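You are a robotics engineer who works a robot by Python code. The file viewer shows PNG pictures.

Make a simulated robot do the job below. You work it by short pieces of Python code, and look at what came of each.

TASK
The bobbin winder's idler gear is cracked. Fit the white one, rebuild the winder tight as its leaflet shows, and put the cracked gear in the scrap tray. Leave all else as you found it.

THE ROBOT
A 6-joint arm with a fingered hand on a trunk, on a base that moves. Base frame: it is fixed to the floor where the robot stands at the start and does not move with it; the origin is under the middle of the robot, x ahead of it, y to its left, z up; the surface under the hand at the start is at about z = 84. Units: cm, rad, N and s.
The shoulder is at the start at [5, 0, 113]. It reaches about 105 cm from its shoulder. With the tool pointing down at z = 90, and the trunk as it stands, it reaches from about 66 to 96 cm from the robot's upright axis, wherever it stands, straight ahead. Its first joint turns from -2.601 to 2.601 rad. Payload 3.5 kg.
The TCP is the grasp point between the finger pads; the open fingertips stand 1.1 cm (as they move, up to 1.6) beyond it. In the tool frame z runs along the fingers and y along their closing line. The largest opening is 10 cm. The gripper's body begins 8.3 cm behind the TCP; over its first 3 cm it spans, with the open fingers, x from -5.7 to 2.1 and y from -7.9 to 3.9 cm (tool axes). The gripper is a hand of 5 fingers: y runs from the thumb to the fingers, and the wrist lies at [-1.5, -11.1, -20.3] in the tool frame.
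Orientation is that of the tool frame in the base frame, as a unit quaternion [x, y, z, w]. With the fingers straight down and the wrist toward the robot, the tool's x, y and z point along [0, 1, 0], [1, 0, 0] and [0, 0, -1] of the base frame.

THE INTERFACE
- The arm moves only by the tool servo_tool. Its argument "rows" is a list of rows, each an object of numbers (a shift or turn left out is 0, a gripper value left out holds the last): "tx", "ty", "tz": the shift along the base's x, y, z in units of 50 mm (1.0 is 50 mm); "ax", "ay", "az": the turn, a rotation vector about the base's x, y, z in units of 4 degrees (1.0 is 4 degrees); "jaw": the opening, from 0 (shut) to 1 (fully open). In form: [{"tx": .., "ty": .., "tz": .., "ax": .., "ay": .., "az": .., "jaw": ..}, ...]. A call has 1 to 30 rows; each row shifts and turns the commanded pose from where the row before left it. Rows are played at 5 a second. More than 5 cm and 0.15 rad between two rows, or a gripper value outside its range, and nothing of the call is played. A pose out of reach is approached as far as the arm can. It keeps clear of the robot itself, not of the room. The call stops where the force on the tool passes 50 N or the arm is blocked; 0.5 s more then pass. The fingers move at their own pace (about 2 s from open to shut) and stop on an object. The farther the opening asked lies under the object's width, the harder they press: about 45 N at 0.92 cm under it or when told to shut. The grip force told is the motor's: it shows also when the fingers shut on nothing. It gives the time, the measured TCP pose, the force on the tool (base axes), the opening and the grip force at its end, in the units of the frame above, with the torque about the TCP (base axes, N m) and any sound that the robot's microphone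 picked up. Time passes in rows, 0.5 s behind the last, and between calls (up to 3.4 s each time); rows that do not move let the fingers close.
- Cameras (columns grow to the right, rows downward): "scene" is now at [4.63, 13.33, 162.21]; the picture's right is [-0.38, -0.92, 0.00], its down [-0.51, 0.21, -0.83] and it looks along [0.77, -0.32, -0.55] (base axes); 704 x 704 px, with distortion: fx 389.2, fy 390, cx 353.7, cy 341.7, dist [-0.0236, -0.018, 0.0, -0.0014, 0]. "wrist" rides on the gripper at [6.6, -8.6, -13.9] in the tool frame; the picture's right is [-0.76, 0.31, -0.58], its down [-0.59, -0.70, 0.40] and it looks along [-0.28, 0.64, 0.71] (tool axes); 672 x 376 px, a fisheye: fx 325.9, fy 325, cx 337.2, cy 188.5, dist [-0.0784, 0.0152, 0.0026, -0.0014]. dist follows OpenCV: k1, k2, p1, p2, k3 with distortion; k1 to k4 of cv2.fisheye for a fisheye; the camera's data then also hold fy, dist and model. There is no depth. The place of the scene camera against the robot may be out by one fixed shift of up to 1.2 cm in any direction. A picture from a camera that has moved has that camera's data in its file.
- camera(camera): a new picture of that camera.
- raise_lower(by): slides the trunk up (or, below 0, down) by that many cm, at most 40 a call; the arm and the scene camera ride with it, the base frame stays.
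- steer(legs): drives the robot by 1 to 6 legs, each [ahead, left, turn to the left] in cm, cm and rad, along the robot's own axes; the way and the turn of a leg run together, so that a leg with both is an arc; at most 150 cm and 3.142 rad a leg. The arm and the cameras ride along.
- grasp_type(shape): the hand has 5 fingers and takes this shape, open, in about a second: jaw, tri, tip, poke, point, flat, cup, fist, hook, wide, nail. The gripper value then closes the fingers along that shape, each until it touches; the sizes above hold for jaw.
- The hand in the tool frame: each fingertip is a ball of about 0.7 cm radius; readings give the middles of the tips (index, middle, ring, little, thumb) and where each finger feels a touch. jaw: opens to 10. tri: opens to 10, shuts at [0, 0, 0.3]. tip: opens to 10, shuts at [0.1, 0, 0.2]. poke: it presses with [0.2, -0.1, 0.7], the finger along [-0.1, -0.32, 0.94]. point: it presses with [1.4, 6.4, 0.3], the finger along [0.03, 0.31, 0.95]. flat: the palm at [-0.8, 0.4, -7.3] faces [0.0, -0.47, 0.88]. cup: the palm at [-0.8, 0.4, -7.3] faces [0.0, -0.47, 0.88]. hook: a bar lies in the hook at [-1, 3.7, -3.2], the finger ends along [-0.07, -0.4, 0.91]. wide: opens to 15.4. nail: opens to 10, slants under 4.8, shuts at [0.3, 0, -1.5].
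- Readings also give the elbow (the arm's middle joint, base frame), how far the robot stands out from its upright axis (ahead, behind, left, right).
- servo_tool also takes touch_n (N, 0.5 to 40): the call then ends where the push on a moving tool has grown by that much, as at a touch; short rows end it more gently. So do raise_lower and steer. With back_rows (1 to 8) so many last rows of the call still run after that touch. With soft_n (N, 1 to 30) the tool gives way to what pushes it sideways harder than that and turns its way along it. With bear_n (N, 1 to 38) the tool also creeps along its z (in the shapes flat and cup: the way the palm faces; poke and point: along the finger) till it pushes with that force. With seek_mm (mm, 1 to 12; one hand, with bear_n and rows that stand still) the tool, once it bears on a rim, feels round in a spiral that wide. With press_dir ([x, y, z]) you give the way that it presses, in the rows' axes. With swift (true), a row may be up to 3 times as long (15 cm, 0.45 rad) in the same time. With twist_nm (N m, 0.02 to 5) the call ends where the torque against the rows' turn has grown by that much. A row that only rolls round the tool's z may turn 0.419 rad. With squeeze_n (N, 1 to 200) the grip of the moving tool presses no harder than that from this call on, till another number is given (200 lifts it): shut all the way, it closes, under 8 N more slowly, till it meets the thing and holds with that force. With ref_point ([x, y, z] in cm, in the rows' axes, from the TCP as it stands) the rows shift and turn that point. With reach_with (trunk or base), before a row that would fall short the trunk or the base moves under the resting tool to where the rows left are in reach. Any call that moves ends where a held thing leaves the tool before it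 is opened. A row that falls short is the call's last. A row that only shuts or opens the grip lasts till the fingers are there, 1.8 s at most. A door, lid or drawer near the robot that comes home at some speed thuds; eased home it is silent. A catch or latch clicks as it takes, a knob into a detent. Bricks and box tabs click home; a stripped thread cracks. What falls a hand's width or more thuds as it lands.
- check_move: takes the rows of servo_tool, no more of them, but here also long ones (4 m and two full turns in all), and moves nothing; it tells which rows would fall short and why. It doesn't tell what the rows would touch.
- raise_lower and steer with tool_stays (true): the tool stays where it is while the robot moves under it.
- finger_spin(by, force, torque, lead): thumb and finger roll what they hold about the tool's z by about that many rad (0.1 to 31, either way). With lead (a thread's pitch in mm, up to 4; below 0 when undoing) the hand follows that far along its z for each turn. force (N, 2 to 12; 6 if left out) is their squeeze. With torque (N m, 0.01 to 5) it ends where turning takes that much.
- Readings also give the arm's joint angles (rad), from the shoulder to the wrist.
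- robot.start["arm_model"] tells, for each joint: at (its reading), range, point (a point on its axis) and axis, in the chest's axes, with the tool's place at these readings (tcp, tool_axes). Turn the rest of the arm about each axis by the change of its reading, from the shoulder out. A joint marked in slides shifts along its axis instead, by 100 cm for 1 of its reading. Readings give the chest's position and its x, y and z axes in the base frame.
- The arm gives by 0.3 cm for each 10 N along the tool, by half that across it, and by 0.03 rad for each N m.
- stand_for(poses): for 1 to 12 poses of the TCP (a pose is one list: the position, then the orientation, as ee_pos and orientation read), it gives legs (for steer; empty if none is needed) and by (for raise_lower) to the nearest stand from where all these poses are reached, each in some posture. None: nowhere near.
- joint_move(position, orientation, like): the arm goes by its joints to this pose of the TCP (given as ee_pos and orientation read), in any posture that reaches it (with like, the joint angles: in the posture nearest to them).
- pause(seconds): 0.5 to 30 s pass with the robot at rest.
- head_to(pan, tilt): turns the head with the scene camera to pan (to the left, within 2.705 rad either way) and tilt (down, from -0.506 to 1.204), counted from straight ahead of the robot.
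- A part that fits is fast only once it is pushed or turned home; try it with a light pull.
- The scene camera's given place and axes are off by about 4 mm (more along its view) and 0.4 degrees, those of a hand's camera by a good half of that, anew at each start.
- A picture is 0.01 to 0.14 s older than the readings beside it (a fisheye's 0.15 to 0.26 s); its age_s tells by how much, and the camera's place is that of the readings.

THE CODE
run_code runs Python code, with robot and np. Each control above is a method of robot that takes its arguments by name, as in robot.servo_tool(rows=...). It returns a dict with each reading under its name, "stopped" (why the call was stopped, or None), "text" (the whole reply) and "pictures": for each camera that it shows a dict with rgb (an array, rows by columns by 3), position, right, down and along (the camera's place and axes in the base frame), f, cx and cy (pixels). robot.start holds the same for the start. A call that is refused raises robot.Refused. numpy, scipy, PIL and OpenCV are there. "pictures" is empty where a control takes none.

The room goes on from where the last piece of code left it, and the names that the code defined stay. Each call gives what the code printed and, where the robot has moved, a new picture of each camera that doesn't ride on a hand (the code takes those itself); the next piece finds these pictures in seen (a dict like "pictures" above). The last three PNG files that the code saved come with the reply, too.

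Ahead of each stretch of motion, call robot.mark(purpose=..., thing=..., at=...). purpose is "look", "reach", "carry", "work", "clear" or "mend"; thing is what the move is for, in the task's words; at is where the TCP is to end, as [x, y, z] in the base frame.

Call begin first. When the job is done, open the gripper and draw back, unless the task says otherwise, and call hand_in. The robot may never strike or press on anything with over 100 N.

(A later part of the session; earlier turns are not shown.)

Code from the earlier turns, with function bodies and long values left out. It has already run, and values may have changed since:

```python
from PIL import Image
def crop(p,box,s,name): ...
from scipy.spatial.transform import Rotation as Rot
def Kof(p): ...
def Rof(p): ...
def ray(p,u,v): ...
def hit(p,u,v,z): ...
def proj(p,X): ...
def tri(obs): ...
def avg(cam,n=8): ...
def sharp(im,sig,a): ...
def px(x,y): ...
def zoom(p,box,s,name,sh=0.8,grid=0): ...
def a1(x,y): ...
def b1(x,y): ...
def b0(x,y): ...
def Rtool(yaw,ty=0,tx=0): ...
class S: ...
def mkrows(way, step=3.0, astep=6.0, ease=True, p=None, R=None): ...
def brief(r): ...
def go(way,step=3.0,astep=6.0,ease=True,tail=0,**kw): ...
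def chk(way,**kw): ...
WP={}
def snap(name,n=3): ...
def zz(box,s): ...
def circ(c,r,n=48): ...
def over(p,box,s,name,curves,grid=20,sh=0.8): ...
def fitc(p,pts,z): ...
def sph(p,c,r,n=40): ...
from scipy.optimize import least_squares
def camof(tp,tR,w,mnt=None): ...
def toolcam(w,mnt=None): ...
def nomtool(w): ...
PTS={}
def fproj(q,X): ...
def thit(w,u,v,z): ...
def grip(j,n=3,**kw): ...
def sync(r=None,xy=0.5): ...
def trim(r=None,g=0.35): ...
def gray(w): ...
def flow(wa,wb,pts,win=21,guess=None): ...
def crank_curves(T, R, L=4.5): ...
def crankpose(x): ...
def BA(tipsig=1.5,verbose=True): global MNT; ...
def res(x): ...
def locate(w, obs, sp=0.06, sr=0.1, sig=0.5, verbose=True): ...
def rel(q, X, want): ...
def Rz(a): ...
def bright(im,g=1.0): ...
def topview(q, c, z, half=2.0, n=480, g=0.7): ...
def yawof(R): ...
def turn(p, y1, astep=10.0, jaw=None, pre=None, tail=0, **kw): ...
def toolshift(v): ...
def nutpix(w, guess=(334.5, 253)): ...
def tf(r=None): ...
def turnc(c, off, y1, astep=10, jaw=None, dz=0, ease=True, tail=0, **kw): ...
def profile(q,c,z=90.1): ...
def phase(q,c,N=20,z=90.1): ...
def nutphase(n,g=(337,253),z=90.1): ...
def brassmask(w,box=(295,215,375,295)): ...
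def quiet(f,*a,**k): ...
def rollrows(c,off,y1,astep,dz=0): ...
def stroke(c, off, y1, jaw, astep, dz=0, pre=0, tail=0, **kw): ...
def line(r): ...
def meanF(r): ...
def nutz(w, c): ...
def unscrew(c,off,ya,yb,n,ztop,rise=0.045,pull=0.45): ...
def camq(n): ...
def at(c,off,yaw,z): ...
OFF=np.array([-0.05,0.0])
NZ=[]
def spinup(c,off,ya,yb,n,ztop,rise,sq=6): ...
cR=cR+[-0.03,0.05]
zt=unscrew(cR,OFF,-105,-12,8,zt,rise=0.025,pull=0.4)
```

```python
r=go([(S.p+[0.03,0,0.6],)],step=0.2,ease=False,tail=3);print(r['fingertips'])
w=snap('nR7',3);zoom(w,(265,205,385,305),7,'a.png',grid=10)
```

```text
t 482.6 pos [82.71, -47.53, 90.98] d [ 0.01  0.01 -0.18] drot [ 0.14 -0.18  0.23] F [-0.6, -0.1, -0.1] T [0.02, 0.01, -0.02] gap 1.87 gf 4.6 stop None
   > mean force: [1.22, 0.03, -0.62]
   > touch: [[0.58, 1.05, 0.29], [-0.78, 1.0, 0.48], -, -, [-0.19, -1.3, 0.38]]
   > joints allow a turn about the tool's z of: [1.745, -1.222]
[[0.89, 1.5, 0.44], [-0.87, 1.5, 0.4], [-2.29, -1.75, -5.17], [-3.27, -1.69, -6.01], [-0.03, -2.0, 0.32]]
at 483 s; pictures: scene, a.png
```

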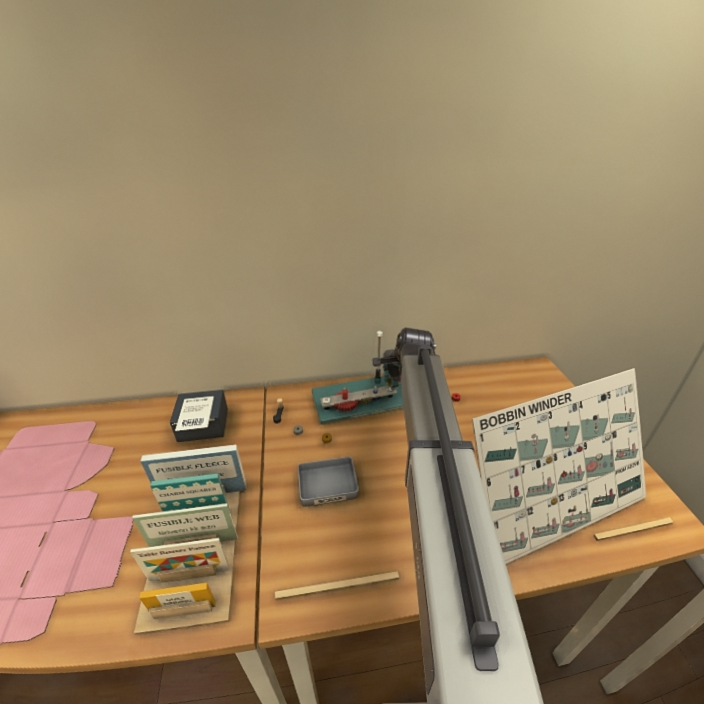

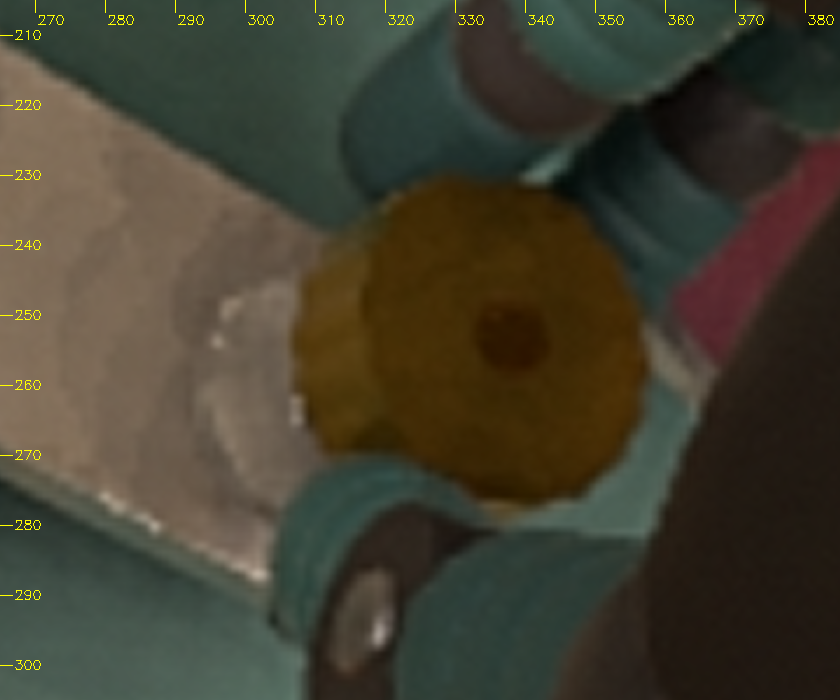

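```python
trim()
robot.mark(purpose="carry",thing="right thumb nut",at=[73.63,-38.4,85.3])
r=go([(S.p+[0,0,1.8],)],step=0.9,ease=False)
w=snap('nR8',3);zoom(w,(0,0,672,376),2,'a.png',grid=50)
r=go([([80,-45.5,93.3],Rtool(-14)),([74.3,-39,89.5],Rtool(-9)),([73.63,-38.4,86.8],Rtool(-7.4))],step=2.5,astep=7);trim()
w=snap('nR9',3);zoom(w,(0,0,672,376),2,'b.png',grid=50)
r=go([([73.63,-38.4,84.9],Rtool(-7.4))],step=0.25,ease=False,touch_n=2.2);print(r['fingertips'])
w=snap('nR10',3)
```

```text
t 483.9 pos [82.68, -47.6, 92.99] d [-0.03 -0.06  0.09] drot [-0.07 -0.1   0.15] F [0.2, 0.0, -0.6] T [0.02, 0.01, 0.01] gap 1.87 gf 3.6 stop None
   > touch: [[0.59, 0.97, 0.41], [-0.78, 0.98, 0.35], -, -, [-0.22, -1.34, 0.28]]
   > joints allow a turn about the tool's z of: [1.745, -1.222]
t 486.0 pos [73.54, -38.44, 86.75] d [-0.09 -0.04 -0.05] drot [-0.08  0.09  0.02] F [0.5, -0.1, 0.3] T [-0.01, -0.02, -0.02] gap 1.92 gf 3.9 stop None
   > touch: [[0.59, 1.06, 0.44], [-0.81, 1.06, 0.38], -, -, [-0.12, -1.35, 0.28]]
   > joints allow a turn about the tool's z of: [2.443, -2.269]
t 488.1 pos [73.56, -38.35, 85.18] d [-0.07  0.05  0.28] drot [-0.08  0.09  0.02] F [0.1, -0.5, -0.7] T [-0.01, 0.0, -0.01] gap 2.04 gf 4.8 stop stopped in row 8: the force on the tool changed by as much as was asked; the commanded pose now lies on the row's line, as far along as the tool got
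   > touch: [[0.49, 1.08, 0.23], [-0.83, 1.0, 0.4], -, -, [-0.07, -1.25, 0.21]]
   > joints allow a turn about the tool's z of: [2.618, -2.269]
   > stopped in row 8: the force on the tool changed by as much as was asked; the commanded pose now lies on the row's line, as far along as the tool got
[[0.8, 1.5, 0.31], [-0.87, 1.5, 0.4], [-2.29, -1.75, -5.17], [-3.27, -1.69, -6.01], [-0.03, -2.0, 0.32]]
at 488 s; pictures: scene, a.png, b.png
```

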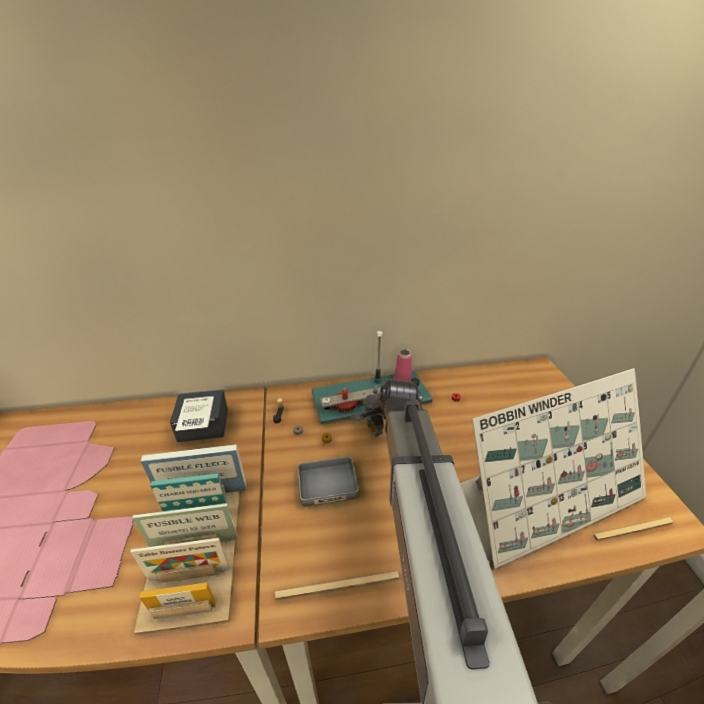

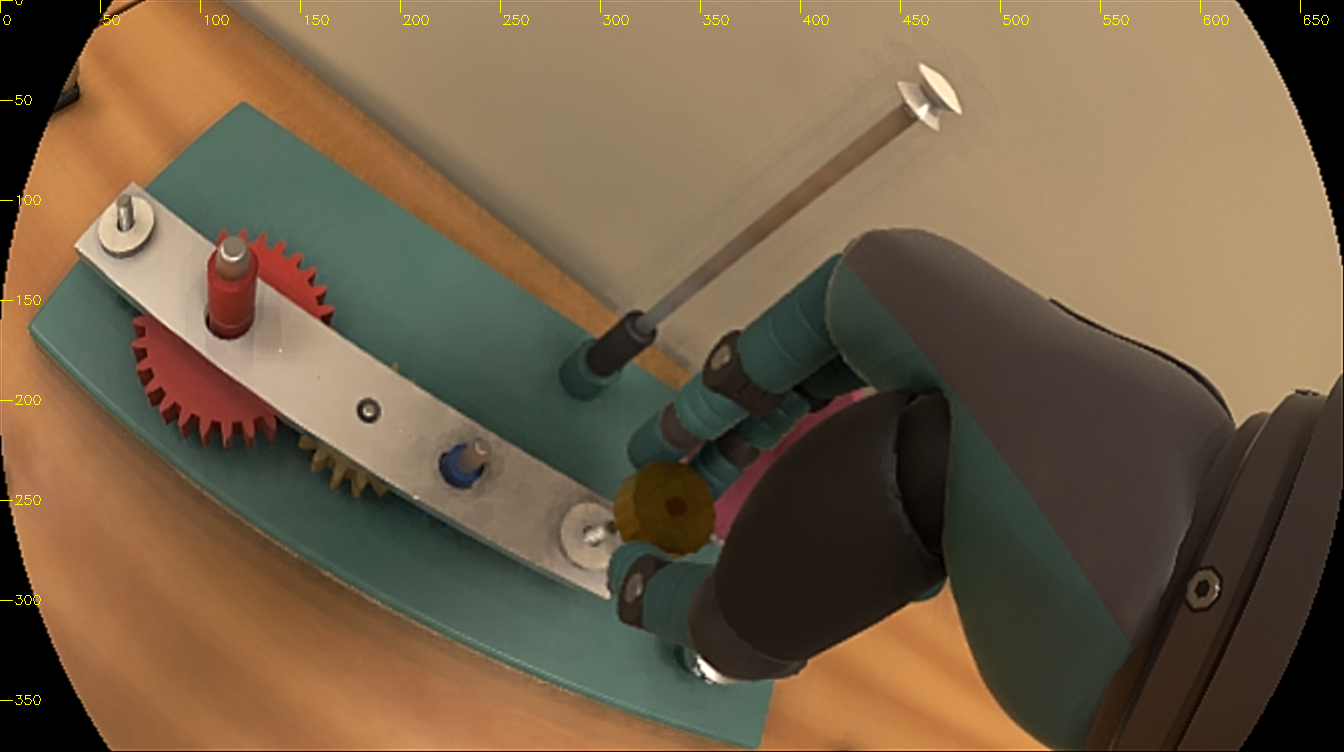

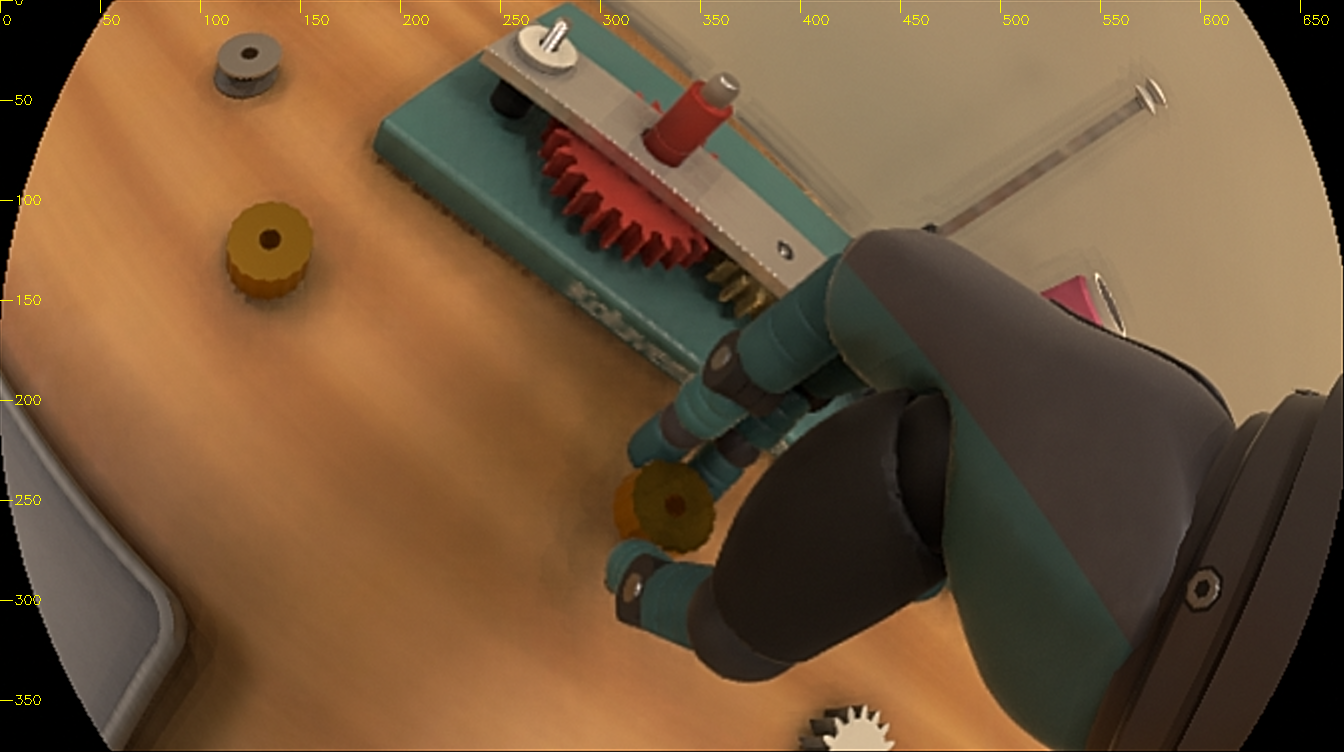

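```python
zoom(WP['nR9'],(230,0,430,170),7,'a.png',grid=10)
zoom(WP['nR8'],(25,80,325,310),4.6,'b.png',grid=20)
```

```text
at 488 s; pictures: a.png, b.png
```

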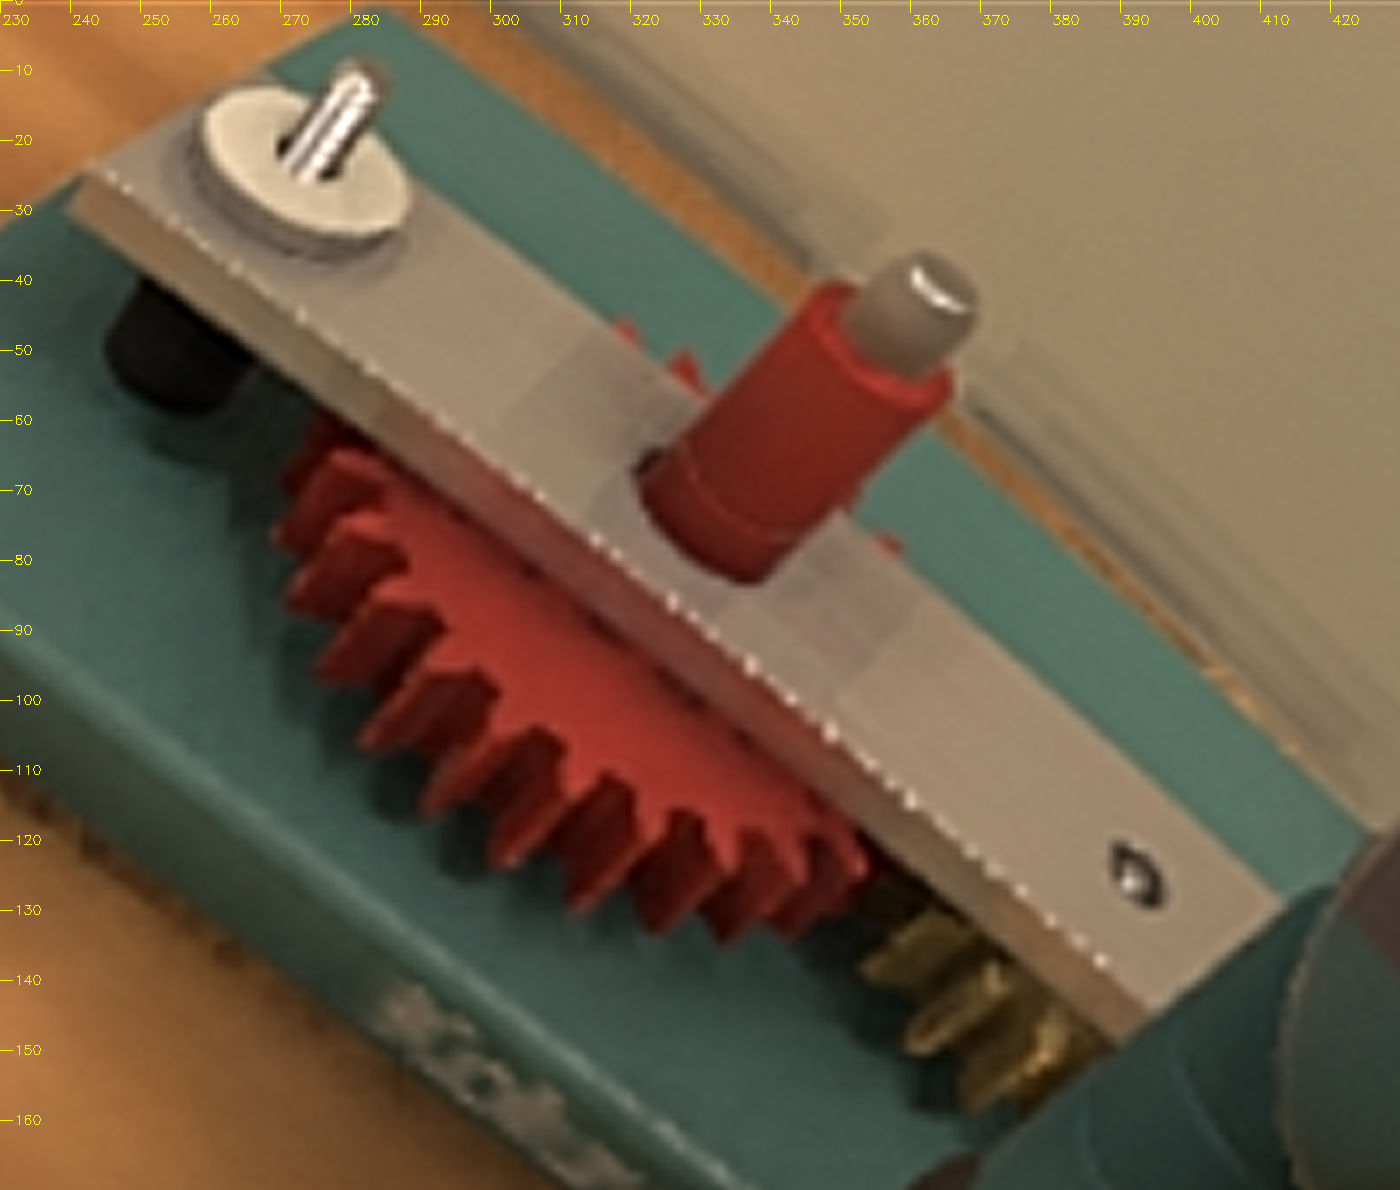

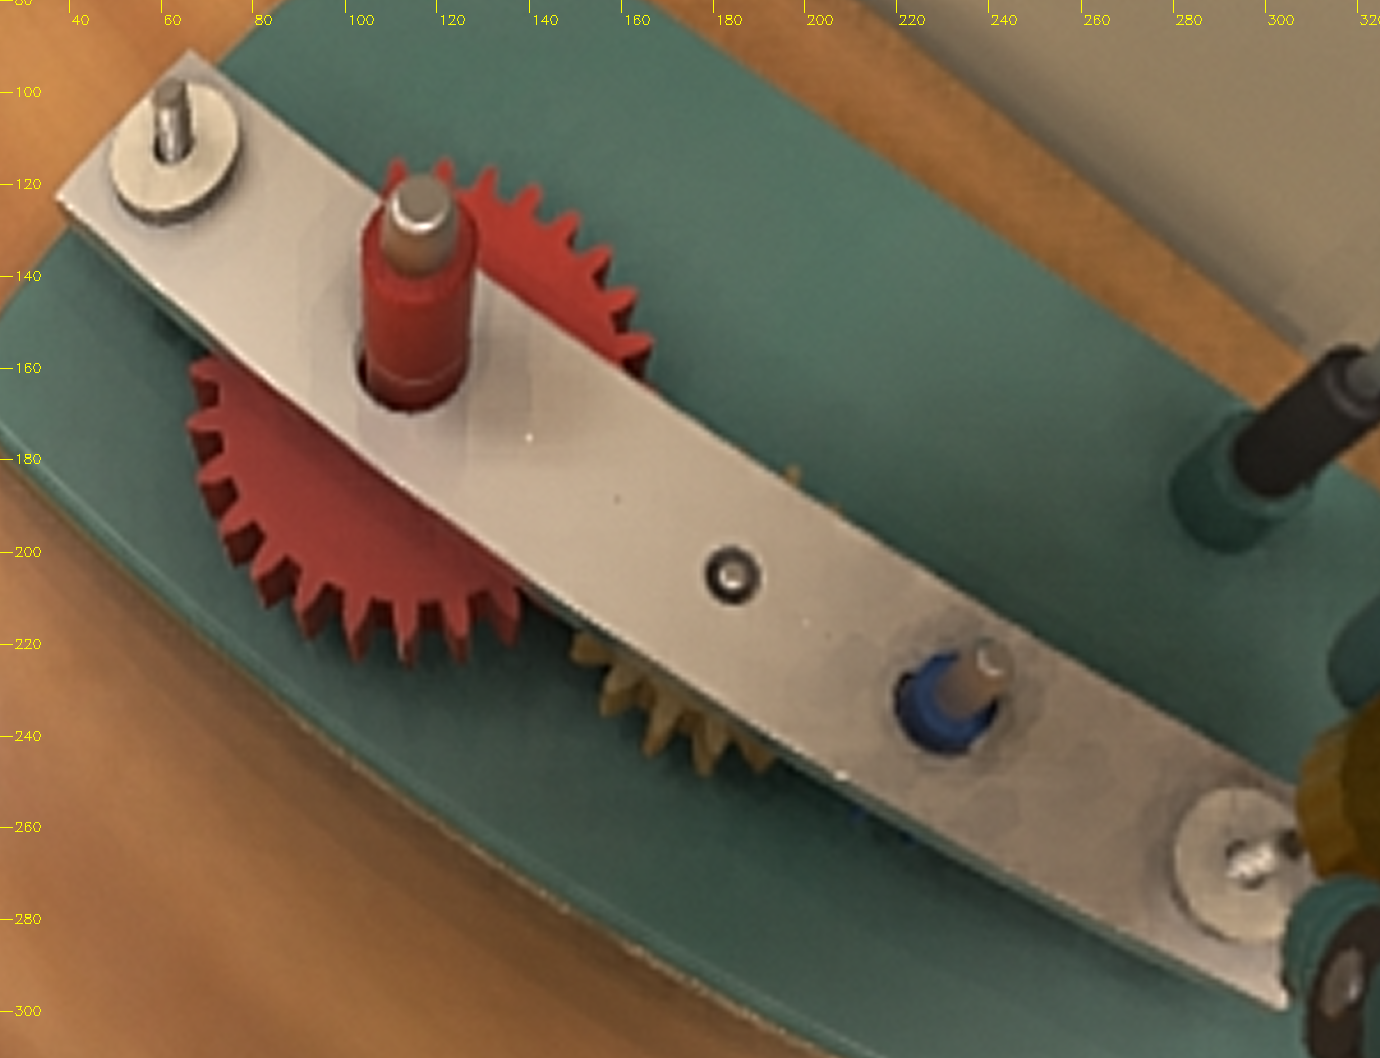

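```python
def Wfrom(o,yaw): return (np.array([o[0],o[1],0.]),Rz(yaw))   # winder frame: x to the rear, y to the left along the bridge, origin on the idler pin
W0=Wfrom(PTS['hole'],-8.55)
LP={k:W0[1].T@(v-W0[0]) for k,v in PTS.items()}
for k,v in LP.items(): print(k,v)
LP.update(hole=np.array([0,0,88.32]),rshaft=np.array([0,5.625,91.89]),spin=np.array([0,-3.25,90.43]),stud=np.array([0,10.9,90.03]),studR=np.array([0,-7.98,90.03]))
def wp(W,v): return W[0]+W[1]@np.array(v,float)
def locW(w,obs,W,sig=0.5,verbose=True):
    # the winder's pose as seen from this picture (tool pose from the readings, small corrections in height and tilt)
    tp,tR=nomtool(w);ks=list(obs);X=np.array([LP[k] for k in ks]);uv=np.array([obs[k] for k in ks]);y0=np.degrees(np.arctan2(W[1][1,0],W[1][0,0]))
    def f(e):
        q=camof(tp+[0,0,e[3]],Rot.from_rotvec([e[4],e[5],0]).as_matrix()@tR,w);Wn=Wfrom(W[0][:2]+e[:2],y0+e[2]);return q,Wn
    def res(e):
        q,Wn=f(e);return np.concatenate([e[:2]/1.0,[e[2]/3,e[3]/0.07],e[4:]/np.radians(0.12),(fproj(q,X@Wn[1].T+Wn[0])-uv).ravel()/sig])
    s=least_squares(res,np.zeros(6),loss='soft_l1',f_scale=2.0,x_scale=[.1,.1,.3,.1,.002,.002]);q,Wn=f(s.x)
    if verbose: print('winder',Wn[0][:2],'yaw %.2f'%(y0+s.x[2]),'dz %.2f'%s.x[3],np.degrees(s.x[4:]),'res',(fproj(q,X@Wn[1].T+Wn[0])-uv).ravel())
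    return q,Wn
z9=zz((230,0),7);zr=zz((25,80),4.6)
q8,W1=locW(WP['nR8'],dict(hole=zr(732,575),rshaft=zr(421,199),spin=zr(991,659),stud=zr(169,90),brBL=zr(190,48),brFL=zr(55,197),brFR=zr(1290,1000),BL=(122,50.5),FL=(14.5,164)),W0)
q9,W2=locW(WP['nR9'],dict(hole=z9(1138,875),rshaft=z9(942,280),stud=z9(362,73),brFL=z9(92,163),FL=(190.5,61)),W0)
cr=wp(W2,[0,5.625,0])
for nm,P in (('top',[(333,455),(335,518),(370,590),(418,670),(492,745),(568,800),(640,845),(725,875),(800,880)]),('bot',[(272,530),(283,605),(315,683),(360,750),(425,815),(497,868),(572,912),(655,935),(730,940)])):
    for z in ((86.8,87.1,87.4) if nm=='top' else (85.7,86,86.3)): print(nm,z,np.array([np.linalg.norm((hit(q9,*z9(*p_),z)-cr)[:2]) for p_ in P]))
print('bridge edge',[W2[1].T@(hit(q9,*z9(*p_),z)-W2[0]) for p_,z in (((92,163),88.33),((67,208),87.9),((67,208),87.8),((1160,1015),88.33),((1120,1045),87.85))])
print('washer',[W2[1].T@(hit(q9,*z9(*p_),z)-W2[0]) for p_,z in (((308,160),88.6),((308,160),88.7),((205,120),88.65),((410,205),88.65))])
print('white',hit(q9,432,372,85.4),'nutL parked',hit(q9,135,119.3,85.45),'bobbin',hit(q9,124.5,26.5,85.2))
```

```text
BL [ 9.44 13.5  85.62]
FL [-4.39 13.51 85.52]
bob [ 0.   -3.32 89.96]
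brFL [-1.61 12.33 88.34]
hole [ 0.    0.   88.32]
hub [ 0.03  5.57 92.21]
knob [-0.01  1.06 94.54]
nutL [ 0.03 10.9  90.11]
spin [-0.02 -3.26 90.43]
stud [ 0.01 10.91 90.03]
ten [ -1.29 -14.79  90.98]
brBL [ 1.63 12.3  88.34]
ktop [ 6.25  3.25 86.66]
brFR [-1.54 -9.55 88.28]
nutR [ 0.01 -7.97 90.1 ]
rshaft [-0.02  5.63 91.89]
winder [ 83.78 -39.74] yaw -6.66 dz 0.04 [-0.08  0.08] res [ 0.51 -0.05 -0.66  0.15 -0.28 -1.45 -0.07 -0.08  1.07  0.03  0.66 -0.84  0.31  1.56 -1.21  0.32 -0.22  0.59]
winder [ 83.71 -39.75] yaw -6.93 dz -0.07 [-0.02  0.03] res [-0.54  0.35 -0.55 -0.51  1.82 -0.74 -0.08  0.38  0.11  0.6 ]
top 86.8 [3.33 3.22 3.01 2.97 2.92 2.94 3.09 3.25 3.4 ]
top 87.1 [3.42 3.41 3.27 3.29 3.27 3.27 3.38 3.46 3.52]
top 87.4 [3.55 3.62 3.56 3.62 3.62 3.61 3.68 3.7  3.67]
bot 85.7 [3.41 3.23 3.12 3.07 3.03 3.05 3.17 3.25 3.4 ]
bot 86 [3.51 3.42 3.38 3.37 3.35 3.35 3.44 3.46 3.52]
bot 86.3 [3.63 3.63 3.66 3.68 3.67 3.66 3.72 3.68 3.67]
bridge edge [array([-1.55, 12.36, 88.33]), array([-1.77, 12.28, 87.9 ]), array([-1.63, 12.33, 87.8 ]), array([-1.55, -0.72, 88.33]), array([-1.71, -0.67, 87.85])]
washer [array([ 0.26, 10.98, 88.6 ]), array([ 0.1 , 10.94, 88.7 ]), array([-0.32, 11.96, 88.65]), array([ 0.63,  9.91, 88.65])]
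white [ 68.82 -49.36  85.4 ] nutL parked [ 75.19 -25.59  85.45] bobbin [ 80.98 -19.55  85.2 ]
at 488 s; pictures: none, as the robot has not moved
```

```python
import inspect
print(S.p,S.jaw,yawof(S.R))
print(S.last['text'])
```

```text
[ 73.63 -38.4   84.9 ] 0.0 -7.400000000000001
time: 488.1
ee_pos: [73.56, -38.35, 85.18]
orientation: [0.751, 0.66, -0.001, 0.0]
force: [0.1, -0.5, -0.7]
wrist_torque: [-0.01, 0.0, -0.01]
finger_gap: 2.04
grip_force: 4.8
shape: tri
fingertips: [[0.8, 1.5, 0.31], [-0.87, 1.5, 0.4], [-2.29, -1.75, -5.17], [-3.27, -1.69, -6.01], [-0.03, -2.0, 0.32]]
touch: [[0.49, 1.08, 0.23], [-0.83, 1.0, 0.4], -, -, [-0.07, -1.25, 0.21]]
joint angles: [0.354, 1.443, 0.0, 0.112, 0.182, -0.819, -0.305]
elbow: [53.45, -35.02, 106.94]
joints allow a turn about the tool's z of: [2.618, -2.269]
trunk travel left (down, up): [-62.5, 8.5]
robot x, y, heading: [2.53, -17.79, 0.004]
stands out: [76.2, 32.3, 31.0, 31.0]
chest position: [2.39, -17.98, 112.98]
chest axes: [[1.0, 0.0017, 0.0006], [-0.0017, 1.0, -0.0002], [-0.0006, 0.0002, 1.0]]
head pan, tilt: [-0.393, 0.586]
stopped in row 8: the force on the tool changed by as much as was asked; the commanded pose now lies on the row's line, as far along as the tool got
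at 488 s; pictures: none, as the robot has not moved
```

```python
S.p=np.array([73.60,-38.38,85.2])
robot.mark(purpose="clear",thing="right thumb nut",at=[76.5,-38.2,93.0])
grip(0.40,n=0)
r=go([(S.p+[0,0,2.2],None,None),(np.array([78.0,-38.3,93.5]),Rtool(-7.0),0.50)],step=2.5,tail=2)
w=snap('preb',3)
Image.fromarray(bright(zoom(w,(0,0,672,376),2,None,grid=50),0.8)).save('a.png')
q=avg('scene',6);zoom(q,(200,230,520,480),4,'b.png',grid=20)
```

```text
t 489.9 pos [73.56, -38.35, 85.2] d [-0.04  0.03  0.  ] drot [-0.08  0.09  0.02] F [-0.4, 0.0, -0.5] T [0.0, 0.02, 0.01] gap 3.88 gf 0.1 stop None
   > mean force: [0.13, 0.01, 0.02]
   > joints allow a turn about the tool's z of: [2.618, -2.269]
[[0.88, 2.63, 0.44], [-0.88, 2.69, 0.41], [-2.45, -1.8, -4.08], [-3.25, -1.59, -4.94], [0.05, -2.8, 0.34]]
t 491.5 pos [77.87, -38.29, 93.5] d [-0.13  0.01  0.  ] drot [-0.24  0.1   0.03] F [-0.1, 0.1, -0.2] T [0.03, 0.0, 0.03] gap 4.76 gf 0.1 stop None
   > mean force: [0.09, 0.35, 0.2]
   > joints allow a turn about the tool's z of: [2.269, -1.92]
at 492 s; pictures: scene, a.png, b.png
```

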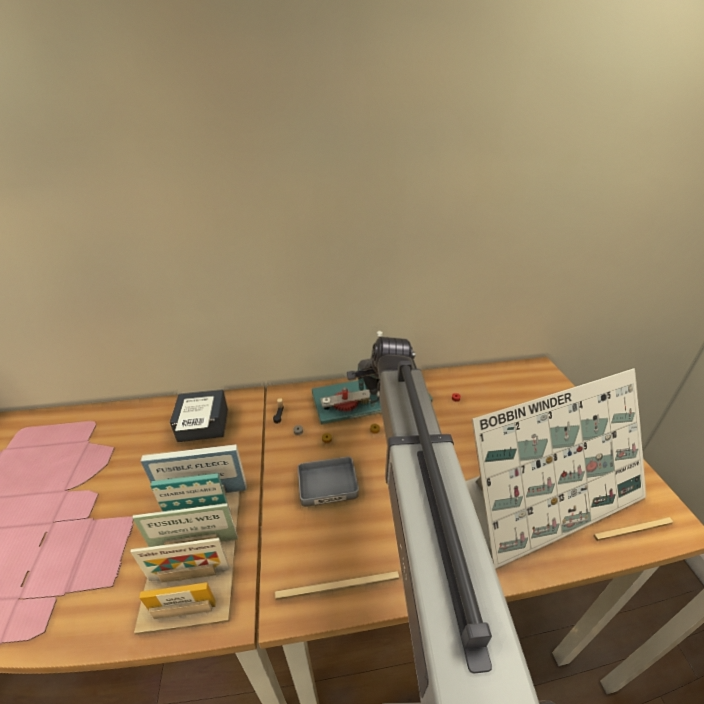

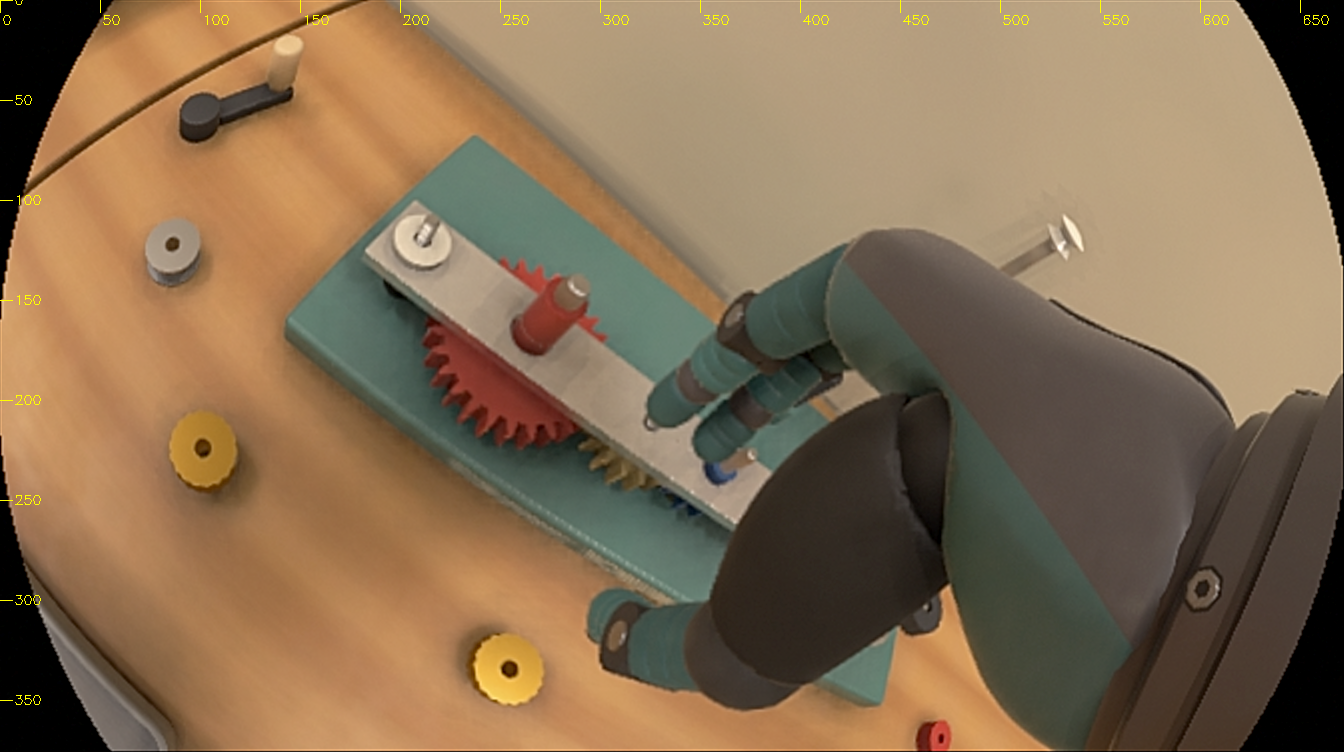

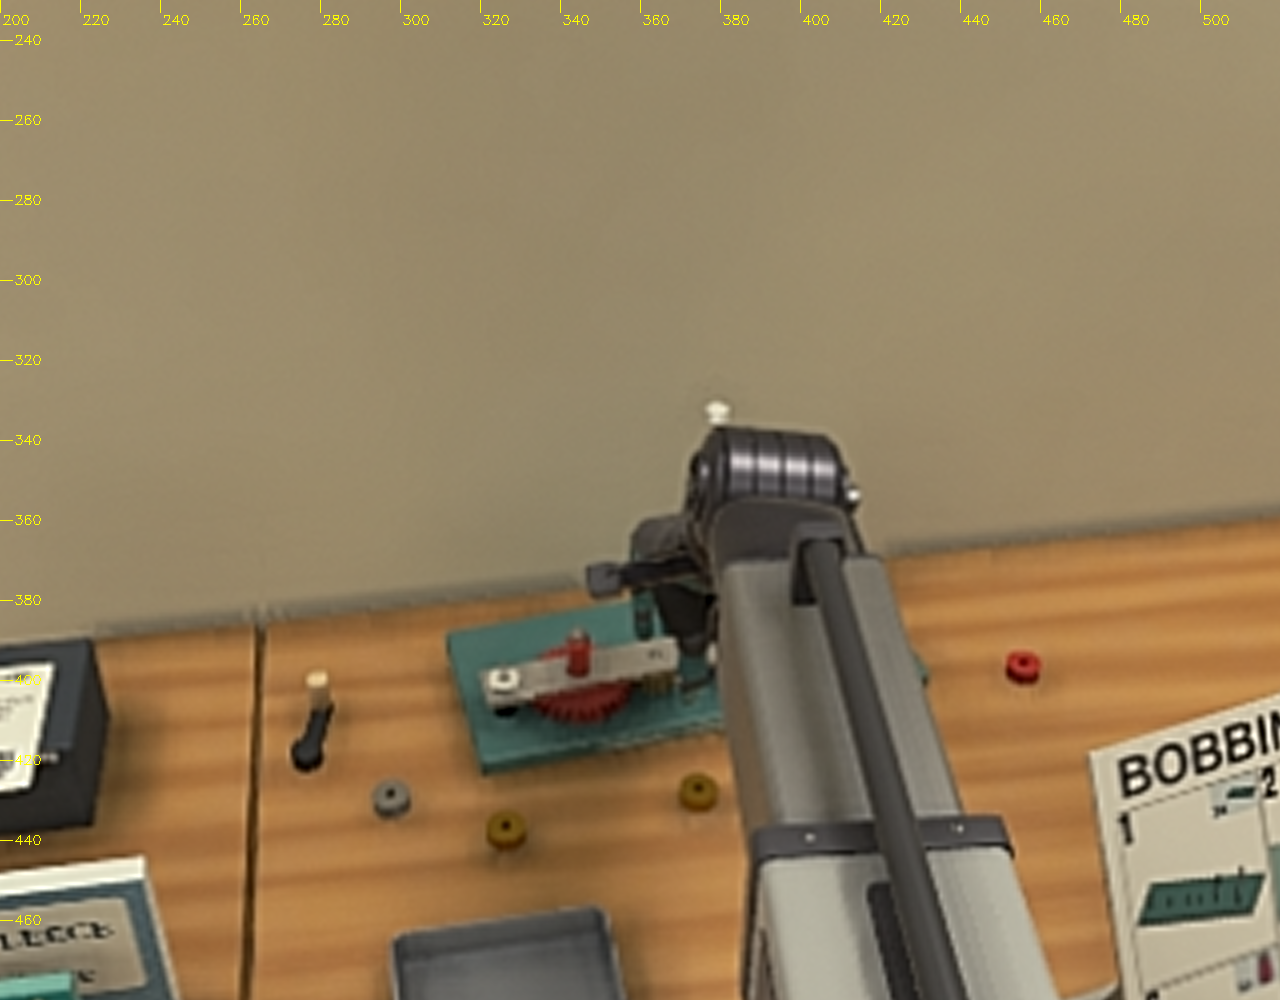

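```python
w=WP['preb']
print(LP); print(W1,W2)
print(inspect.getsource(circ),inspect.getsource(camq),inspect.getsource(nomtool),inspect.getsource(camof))
box=(170,90,390,280)
Image.fromarray(bright(zoom(w,box,6,None,grid=10),0.8)).save('a.png')
print(list(WP))
```

```text
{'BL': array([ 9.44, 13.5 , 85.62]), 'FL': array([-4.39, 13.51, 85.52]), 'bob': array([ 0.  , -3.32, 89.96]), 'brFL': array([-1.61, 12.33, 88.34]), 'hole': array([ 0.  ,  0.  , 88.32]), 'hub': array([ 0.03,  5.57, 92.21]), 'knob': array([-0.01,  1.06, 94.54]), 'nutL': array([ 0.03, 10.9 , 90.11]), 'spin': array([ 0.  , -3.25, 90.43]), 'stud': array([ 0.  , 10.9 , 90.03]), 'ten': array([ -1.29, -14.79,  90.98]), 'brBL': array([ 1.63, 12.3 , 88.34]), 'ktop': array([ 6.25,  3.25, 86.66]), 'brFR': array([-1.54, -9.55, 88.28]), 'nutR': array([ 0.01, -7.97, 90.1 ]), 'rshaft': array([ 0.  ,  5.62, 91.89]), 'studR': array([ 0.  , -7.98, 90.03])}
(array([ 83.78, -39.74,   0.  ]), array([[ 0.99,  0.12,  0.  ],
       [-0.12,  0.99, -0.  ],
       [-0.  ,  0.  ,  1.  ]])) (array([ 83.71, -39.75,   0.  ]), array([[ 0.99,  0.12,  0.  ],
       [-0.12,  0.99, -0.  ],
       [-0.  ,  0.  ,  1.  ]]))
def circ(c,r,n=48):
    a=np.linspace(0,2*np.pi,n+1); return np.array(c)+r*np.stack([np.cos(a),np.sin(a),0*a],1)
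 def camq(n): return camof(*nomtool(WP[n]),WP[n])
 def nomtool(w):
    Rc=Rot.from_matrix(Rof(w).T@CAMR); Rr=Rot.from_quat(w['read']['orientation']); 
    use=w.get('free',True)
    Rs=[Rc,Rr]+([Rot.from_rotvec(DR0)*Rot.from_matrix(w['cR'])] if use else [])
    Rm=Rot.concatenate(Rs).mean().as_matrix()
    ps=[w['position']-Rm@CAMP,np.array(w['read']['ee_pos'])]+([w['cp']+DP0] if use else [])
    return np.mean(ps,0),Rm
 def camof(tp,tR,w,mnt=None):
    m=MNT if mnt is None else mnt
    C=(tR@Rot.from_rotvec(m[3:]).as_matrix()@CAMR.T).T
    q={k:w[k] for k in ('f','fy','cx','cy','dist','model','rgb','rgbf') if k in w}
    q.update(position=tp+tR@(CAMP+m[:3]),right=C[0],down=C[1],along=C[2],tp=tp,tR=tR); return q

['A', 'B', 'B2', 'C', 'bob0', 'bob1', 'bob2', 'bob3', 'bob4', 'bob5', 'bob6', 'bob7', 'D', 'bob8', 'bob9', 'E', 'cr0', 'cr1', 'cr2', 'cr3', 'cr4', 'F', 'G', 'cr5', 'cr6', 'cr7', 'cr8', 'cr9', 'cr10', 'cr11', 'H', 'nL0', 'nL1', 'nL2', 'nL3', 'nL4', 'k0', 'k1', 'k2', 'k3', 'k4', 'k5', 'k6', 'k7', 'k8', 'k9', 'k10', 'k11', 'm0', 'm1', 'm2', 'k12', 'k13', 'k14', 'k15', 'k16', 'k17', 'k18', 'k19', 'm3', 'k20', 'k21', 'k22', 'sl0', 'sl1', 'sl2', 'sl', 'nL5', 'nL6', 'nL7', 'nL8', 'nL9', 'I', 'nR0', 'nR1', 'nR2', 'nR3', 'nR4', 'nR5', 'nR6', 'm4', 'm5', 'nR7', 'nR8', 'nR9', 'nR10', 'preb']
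at 492 s; pictures: a.png
```

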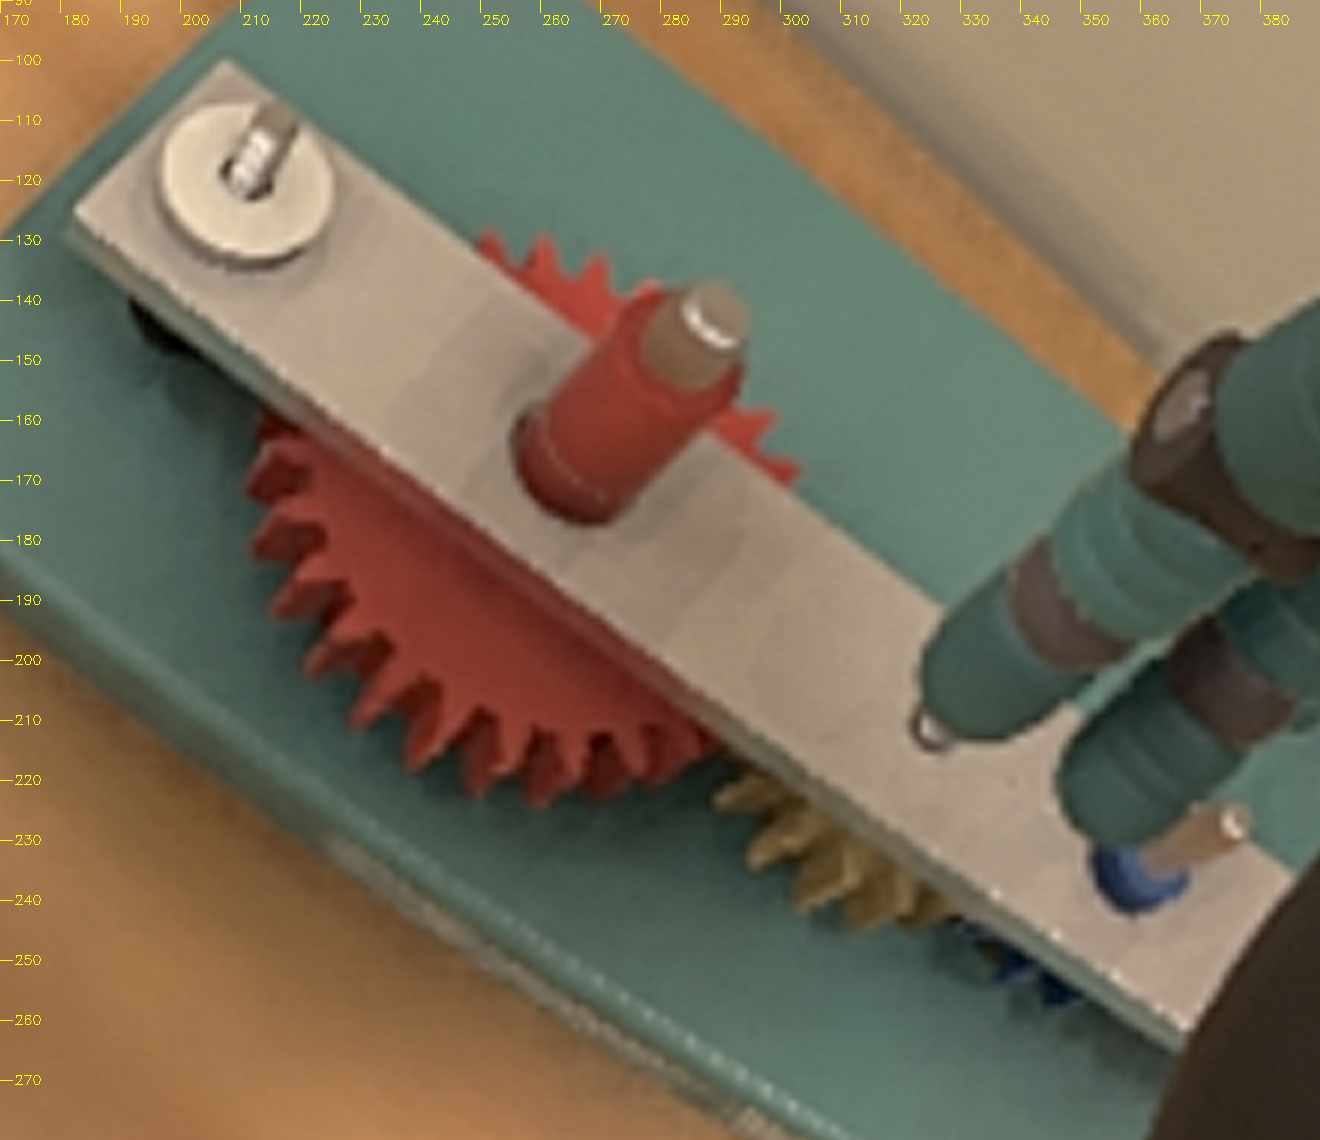

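```python
Z=zz((170,90),6)
obs={'stud':Z(280,113),'brFL':Z(75,210),'brBL':Z(228,60),'rshaft':Z(716,315),'spin':Z(1233,822),'BL':(237.5,67.5),'FL':(143.3,159)}
q,W3=locW(w,obs,W2)
rear=[Z(*p) for p in [(490,232),(545,237),(600,258),(655,283),(772,413),(800,466)]]
front=[Z(*p) for p in [(255,465),(266,514),(288,570),(325,623),(372,672),(426,714)]]
bot=[Z(*p) for p in [(247,490),(250,552),(272,617),(305,675),(355,728),(413,770),(477,795),(540,805),(605,797)]]
c=wp(W3,[0,5.625,0])
for z in (86.2,86.4,86.6,86.8,87.0,87.2,87.4,87.6):
    f=lambda L:[np.linalg.norm((hit(q,u,v,z)-c)[:2]) for u,v in L]
    print(z,'rear',np.array(f(rear)),'front',np.array(f(front)),'bot',np.array(f(bot)))
for z in (87.2,):
    for L in (rear,front,bot):
        print([round(float(np.degrees(np.arctan2(*(hit(q,u,v,z)-c)[1::-1]))),1) for u,v in L])
# bridge's lower front edge
for z in (87.7,87.8,87.9,88.0):
    print(z,[ (W3[1].T@(hit(q,*Z(*p),z)-W3[0]))[:2] for p in [(68,238),(800,800),(1000,945),(1150,1050)]])
print([ (W3[1].T@(hit(q,*Z(*p),88.33)-W3[0]))[:2] for p in [(75,212),(800,770),(1000,910),(1170,1028),(480,245),(800,490),(1280,875)]])
for nm,p in (('nutL',(101.3,224)),('nutR',(254.5,334.3)),('bob',(86.2,122)),('crank',(100,54.5))): print(nm,hit(q,*p,85.4))
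```

```text
winder [ 83.66 -39.78] yaw -7.15 dz -0.06 [-0.04  0.05] res [ 0.36  0.45 -0.01 -0.3   0.55 -0.23 -0.21 -0.69 -0.49 -0.14  0.31  0.31 -0.61  1.28]
86.2 rear [4.7  4.86 4.9  5.04 4.94 4.92] front [3.52 3.33 3.16 2.98 2.87 2.88] bot [3.59 3.61 3.59 3.61 3.6  3.63 3.63 3.64 3.64]
86.4 rear [4.55 4.7  4.72 4.86 4.76 4.76] front [3.56 3.4  3.25 3.08 2.98 2.98] bot [3.64 3.68 3.68 3.71 3.7  3.73 3.72 3.71 3.68]
86.6 rear [4.41 4.53 4.55 4.67 4.58 4.59] front [3.61 3.46 3.33 3.18 3.09 3.09] bot [3.7  3.75 3.77 3.81 3.81 3.83 3.8  3.78 3.73]
86.8 rear [4.27 4.37 4.38 4.49 4.41 4.43] front [3.66 3.53 3.42 3.29 3.2  3.19] bot [3.75 3.83 3.86 3.91 3.91 3.92 3.89 3.85 3.77]
87.0 rear [4.13 4.21 4.2  4.31 4.23 4.26] front [3.71 3.6  3.51 3.39 3.31 3.3 ] bot [3.81 3.91 3.96 4.01 4.01 4.02 3.98 3.92 3.82]
87.2 rear [3.99 4.06 4.03 4.13 4.06 4.1 ] front [3.76 3.67 3.6  3.49 3.42 3.41] bot [3.88 3.99 4.05 4.11 4.11 4.12 4.07 4.   3.88]
87.4 rear [3.85 3.9  3.86 3.94 3.88 3.94] front [3.82 3.75 3.69 3.59 3.53 3.51] bot [3.94 4.07 4.14 4.21 4.22 4.22 4.16 4.08 3.94]
87.6 rear [3.72 3.75 3.69 3.76 3.71 3.79] front [3.88 3.83 3.78 3.7  3.64 3.62] bot [4.01 4.16 4.24 4.31 4.32 4.32 4.25 4.15 4.  ]
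[34.2, 22.4, 10.5, -1.7, -36.3, -48.1]
[117.0, 126.8, 138.4, 150.6, 163.7, 177.1]
[122.1, 133.5, 145.3, 156.3, 167.9, 179.4, -169.2, -157.8, -145.2]
87.7 [array([-1.57, 12.3 ]), array([-1.61,  0.99]), array([-1.66, -2.25]), array([-1.69, -4.89])]
87.8 [array([-1.64, 12.27]), array([-1.68,  1.03]), array([-1.73, -2.2 ]), array([-1.76, -4.83])]
87.9 [array([-1.7 , 12.25]), array([-1.74,  1.06]), array([-1.79, -2.15]), array([-1.82, -4.77])]
88.0 [array([-1.77, 12.22]), array([-1.81,  1.09]), array([-1.86, -2.11]), array([-1.89, -4.7 ])]
[array([-1.64, 12.3 ]), array([-1.67,  1.36]), array([-1.64, -1.77]), array([-1.64, -4.68]), array([1.74, 8.2 ]), array([1.79, 3.03]), array([ 1.56, -5.66])]
nutL [ 75.23 -25.62  85.4 ]
nutR [ 73.5  -38.52  85.4 ]
bob [ 80.96 -19.69  85.4 ]
crank [ 87.1  -15.44  85.4 ]
at 492 s; pictures: none, as the robot has not moved
```

```python
YB=-7.25
RB=Rtool(YB)
cB=np.array([83.82,-38.38])
gB=np.array([cB[0],cB[1],88.5])+RB@np.array([0,0.1,0])
robot.mark(purpose="reach",thing="bridge",at=gB.tolist())
r=go([(gB+[-1.0,0,3.6],RB,0.48),(gB+[0,0,2.4],RB,None),(gB+[0,0,1.4],RB,None)],step=2.0,tail=0)
r=go([(gB,RB,None)],step=0.45,ease=False,tail=2,touch_n=2.0)
print(r['fingertips'],r['touch'])
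w=snap('br0',3)
Image.fromarray(bright(zoom(w,(130,60,480,340),4,None,grid=20),0.8)).save('a.png')
```

```text
t 493.0 pos [83.92, -38.49, 89.96] d [ 0.   -0.1   0.06] drot [-0.24  0.1   0.28] F [-0.2, -0.6, 0.2] T [-0.03, 0.0, -0.01] gap 4.85 gf 0.0 stop None
   > joints allow a turn about the tool's z of: [1.92, -1.396]
t 494.4 pos [83.99, -38.39, 88.5] d [0.07 0.   0.  ] drot [-0.16  0.01  0.28] F [-0.2, -0.2, 0.3] T [0.0, 0.02, 0.01] gap 4.85 gf 0.1 stop None
   > mean force: [-0.27, 0.24, 0.55]
   > joints allow a turn about the tool's z of: [1.92, -1.396]
Traceback (most recent call last):
  File "code106", line 8, in <module>
    print(r['fingertips'],r['touch'])
                          ~^^^^^^^^^
KeyError: 'touch'
at 494 s; pictures: scene
```

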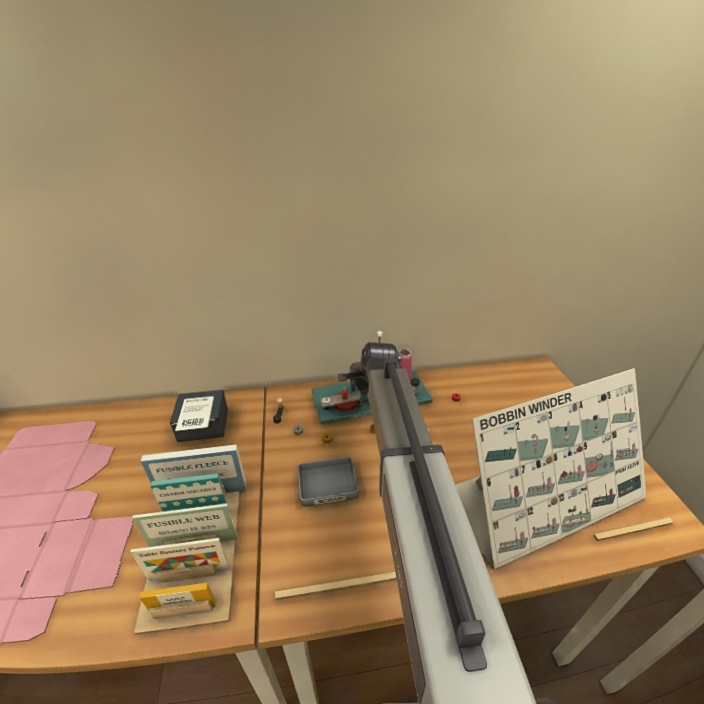

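```python
print(r['fingertips'])
w=snap('br0',3)
Image.fromarray(bright(zoom(w,(100,60,480,376),3.5,None,grid=20),0.8)).save('a.png')
```

```text
[[0.87, 3.1, 0.44], [-0.94, 3.19, 0.4], [-2.45, -1.8, -4.08], [-3.3, -1.55, -4.94], [0.0, -3.28, 0.27]]
at 494 s; pictures: a.png
```

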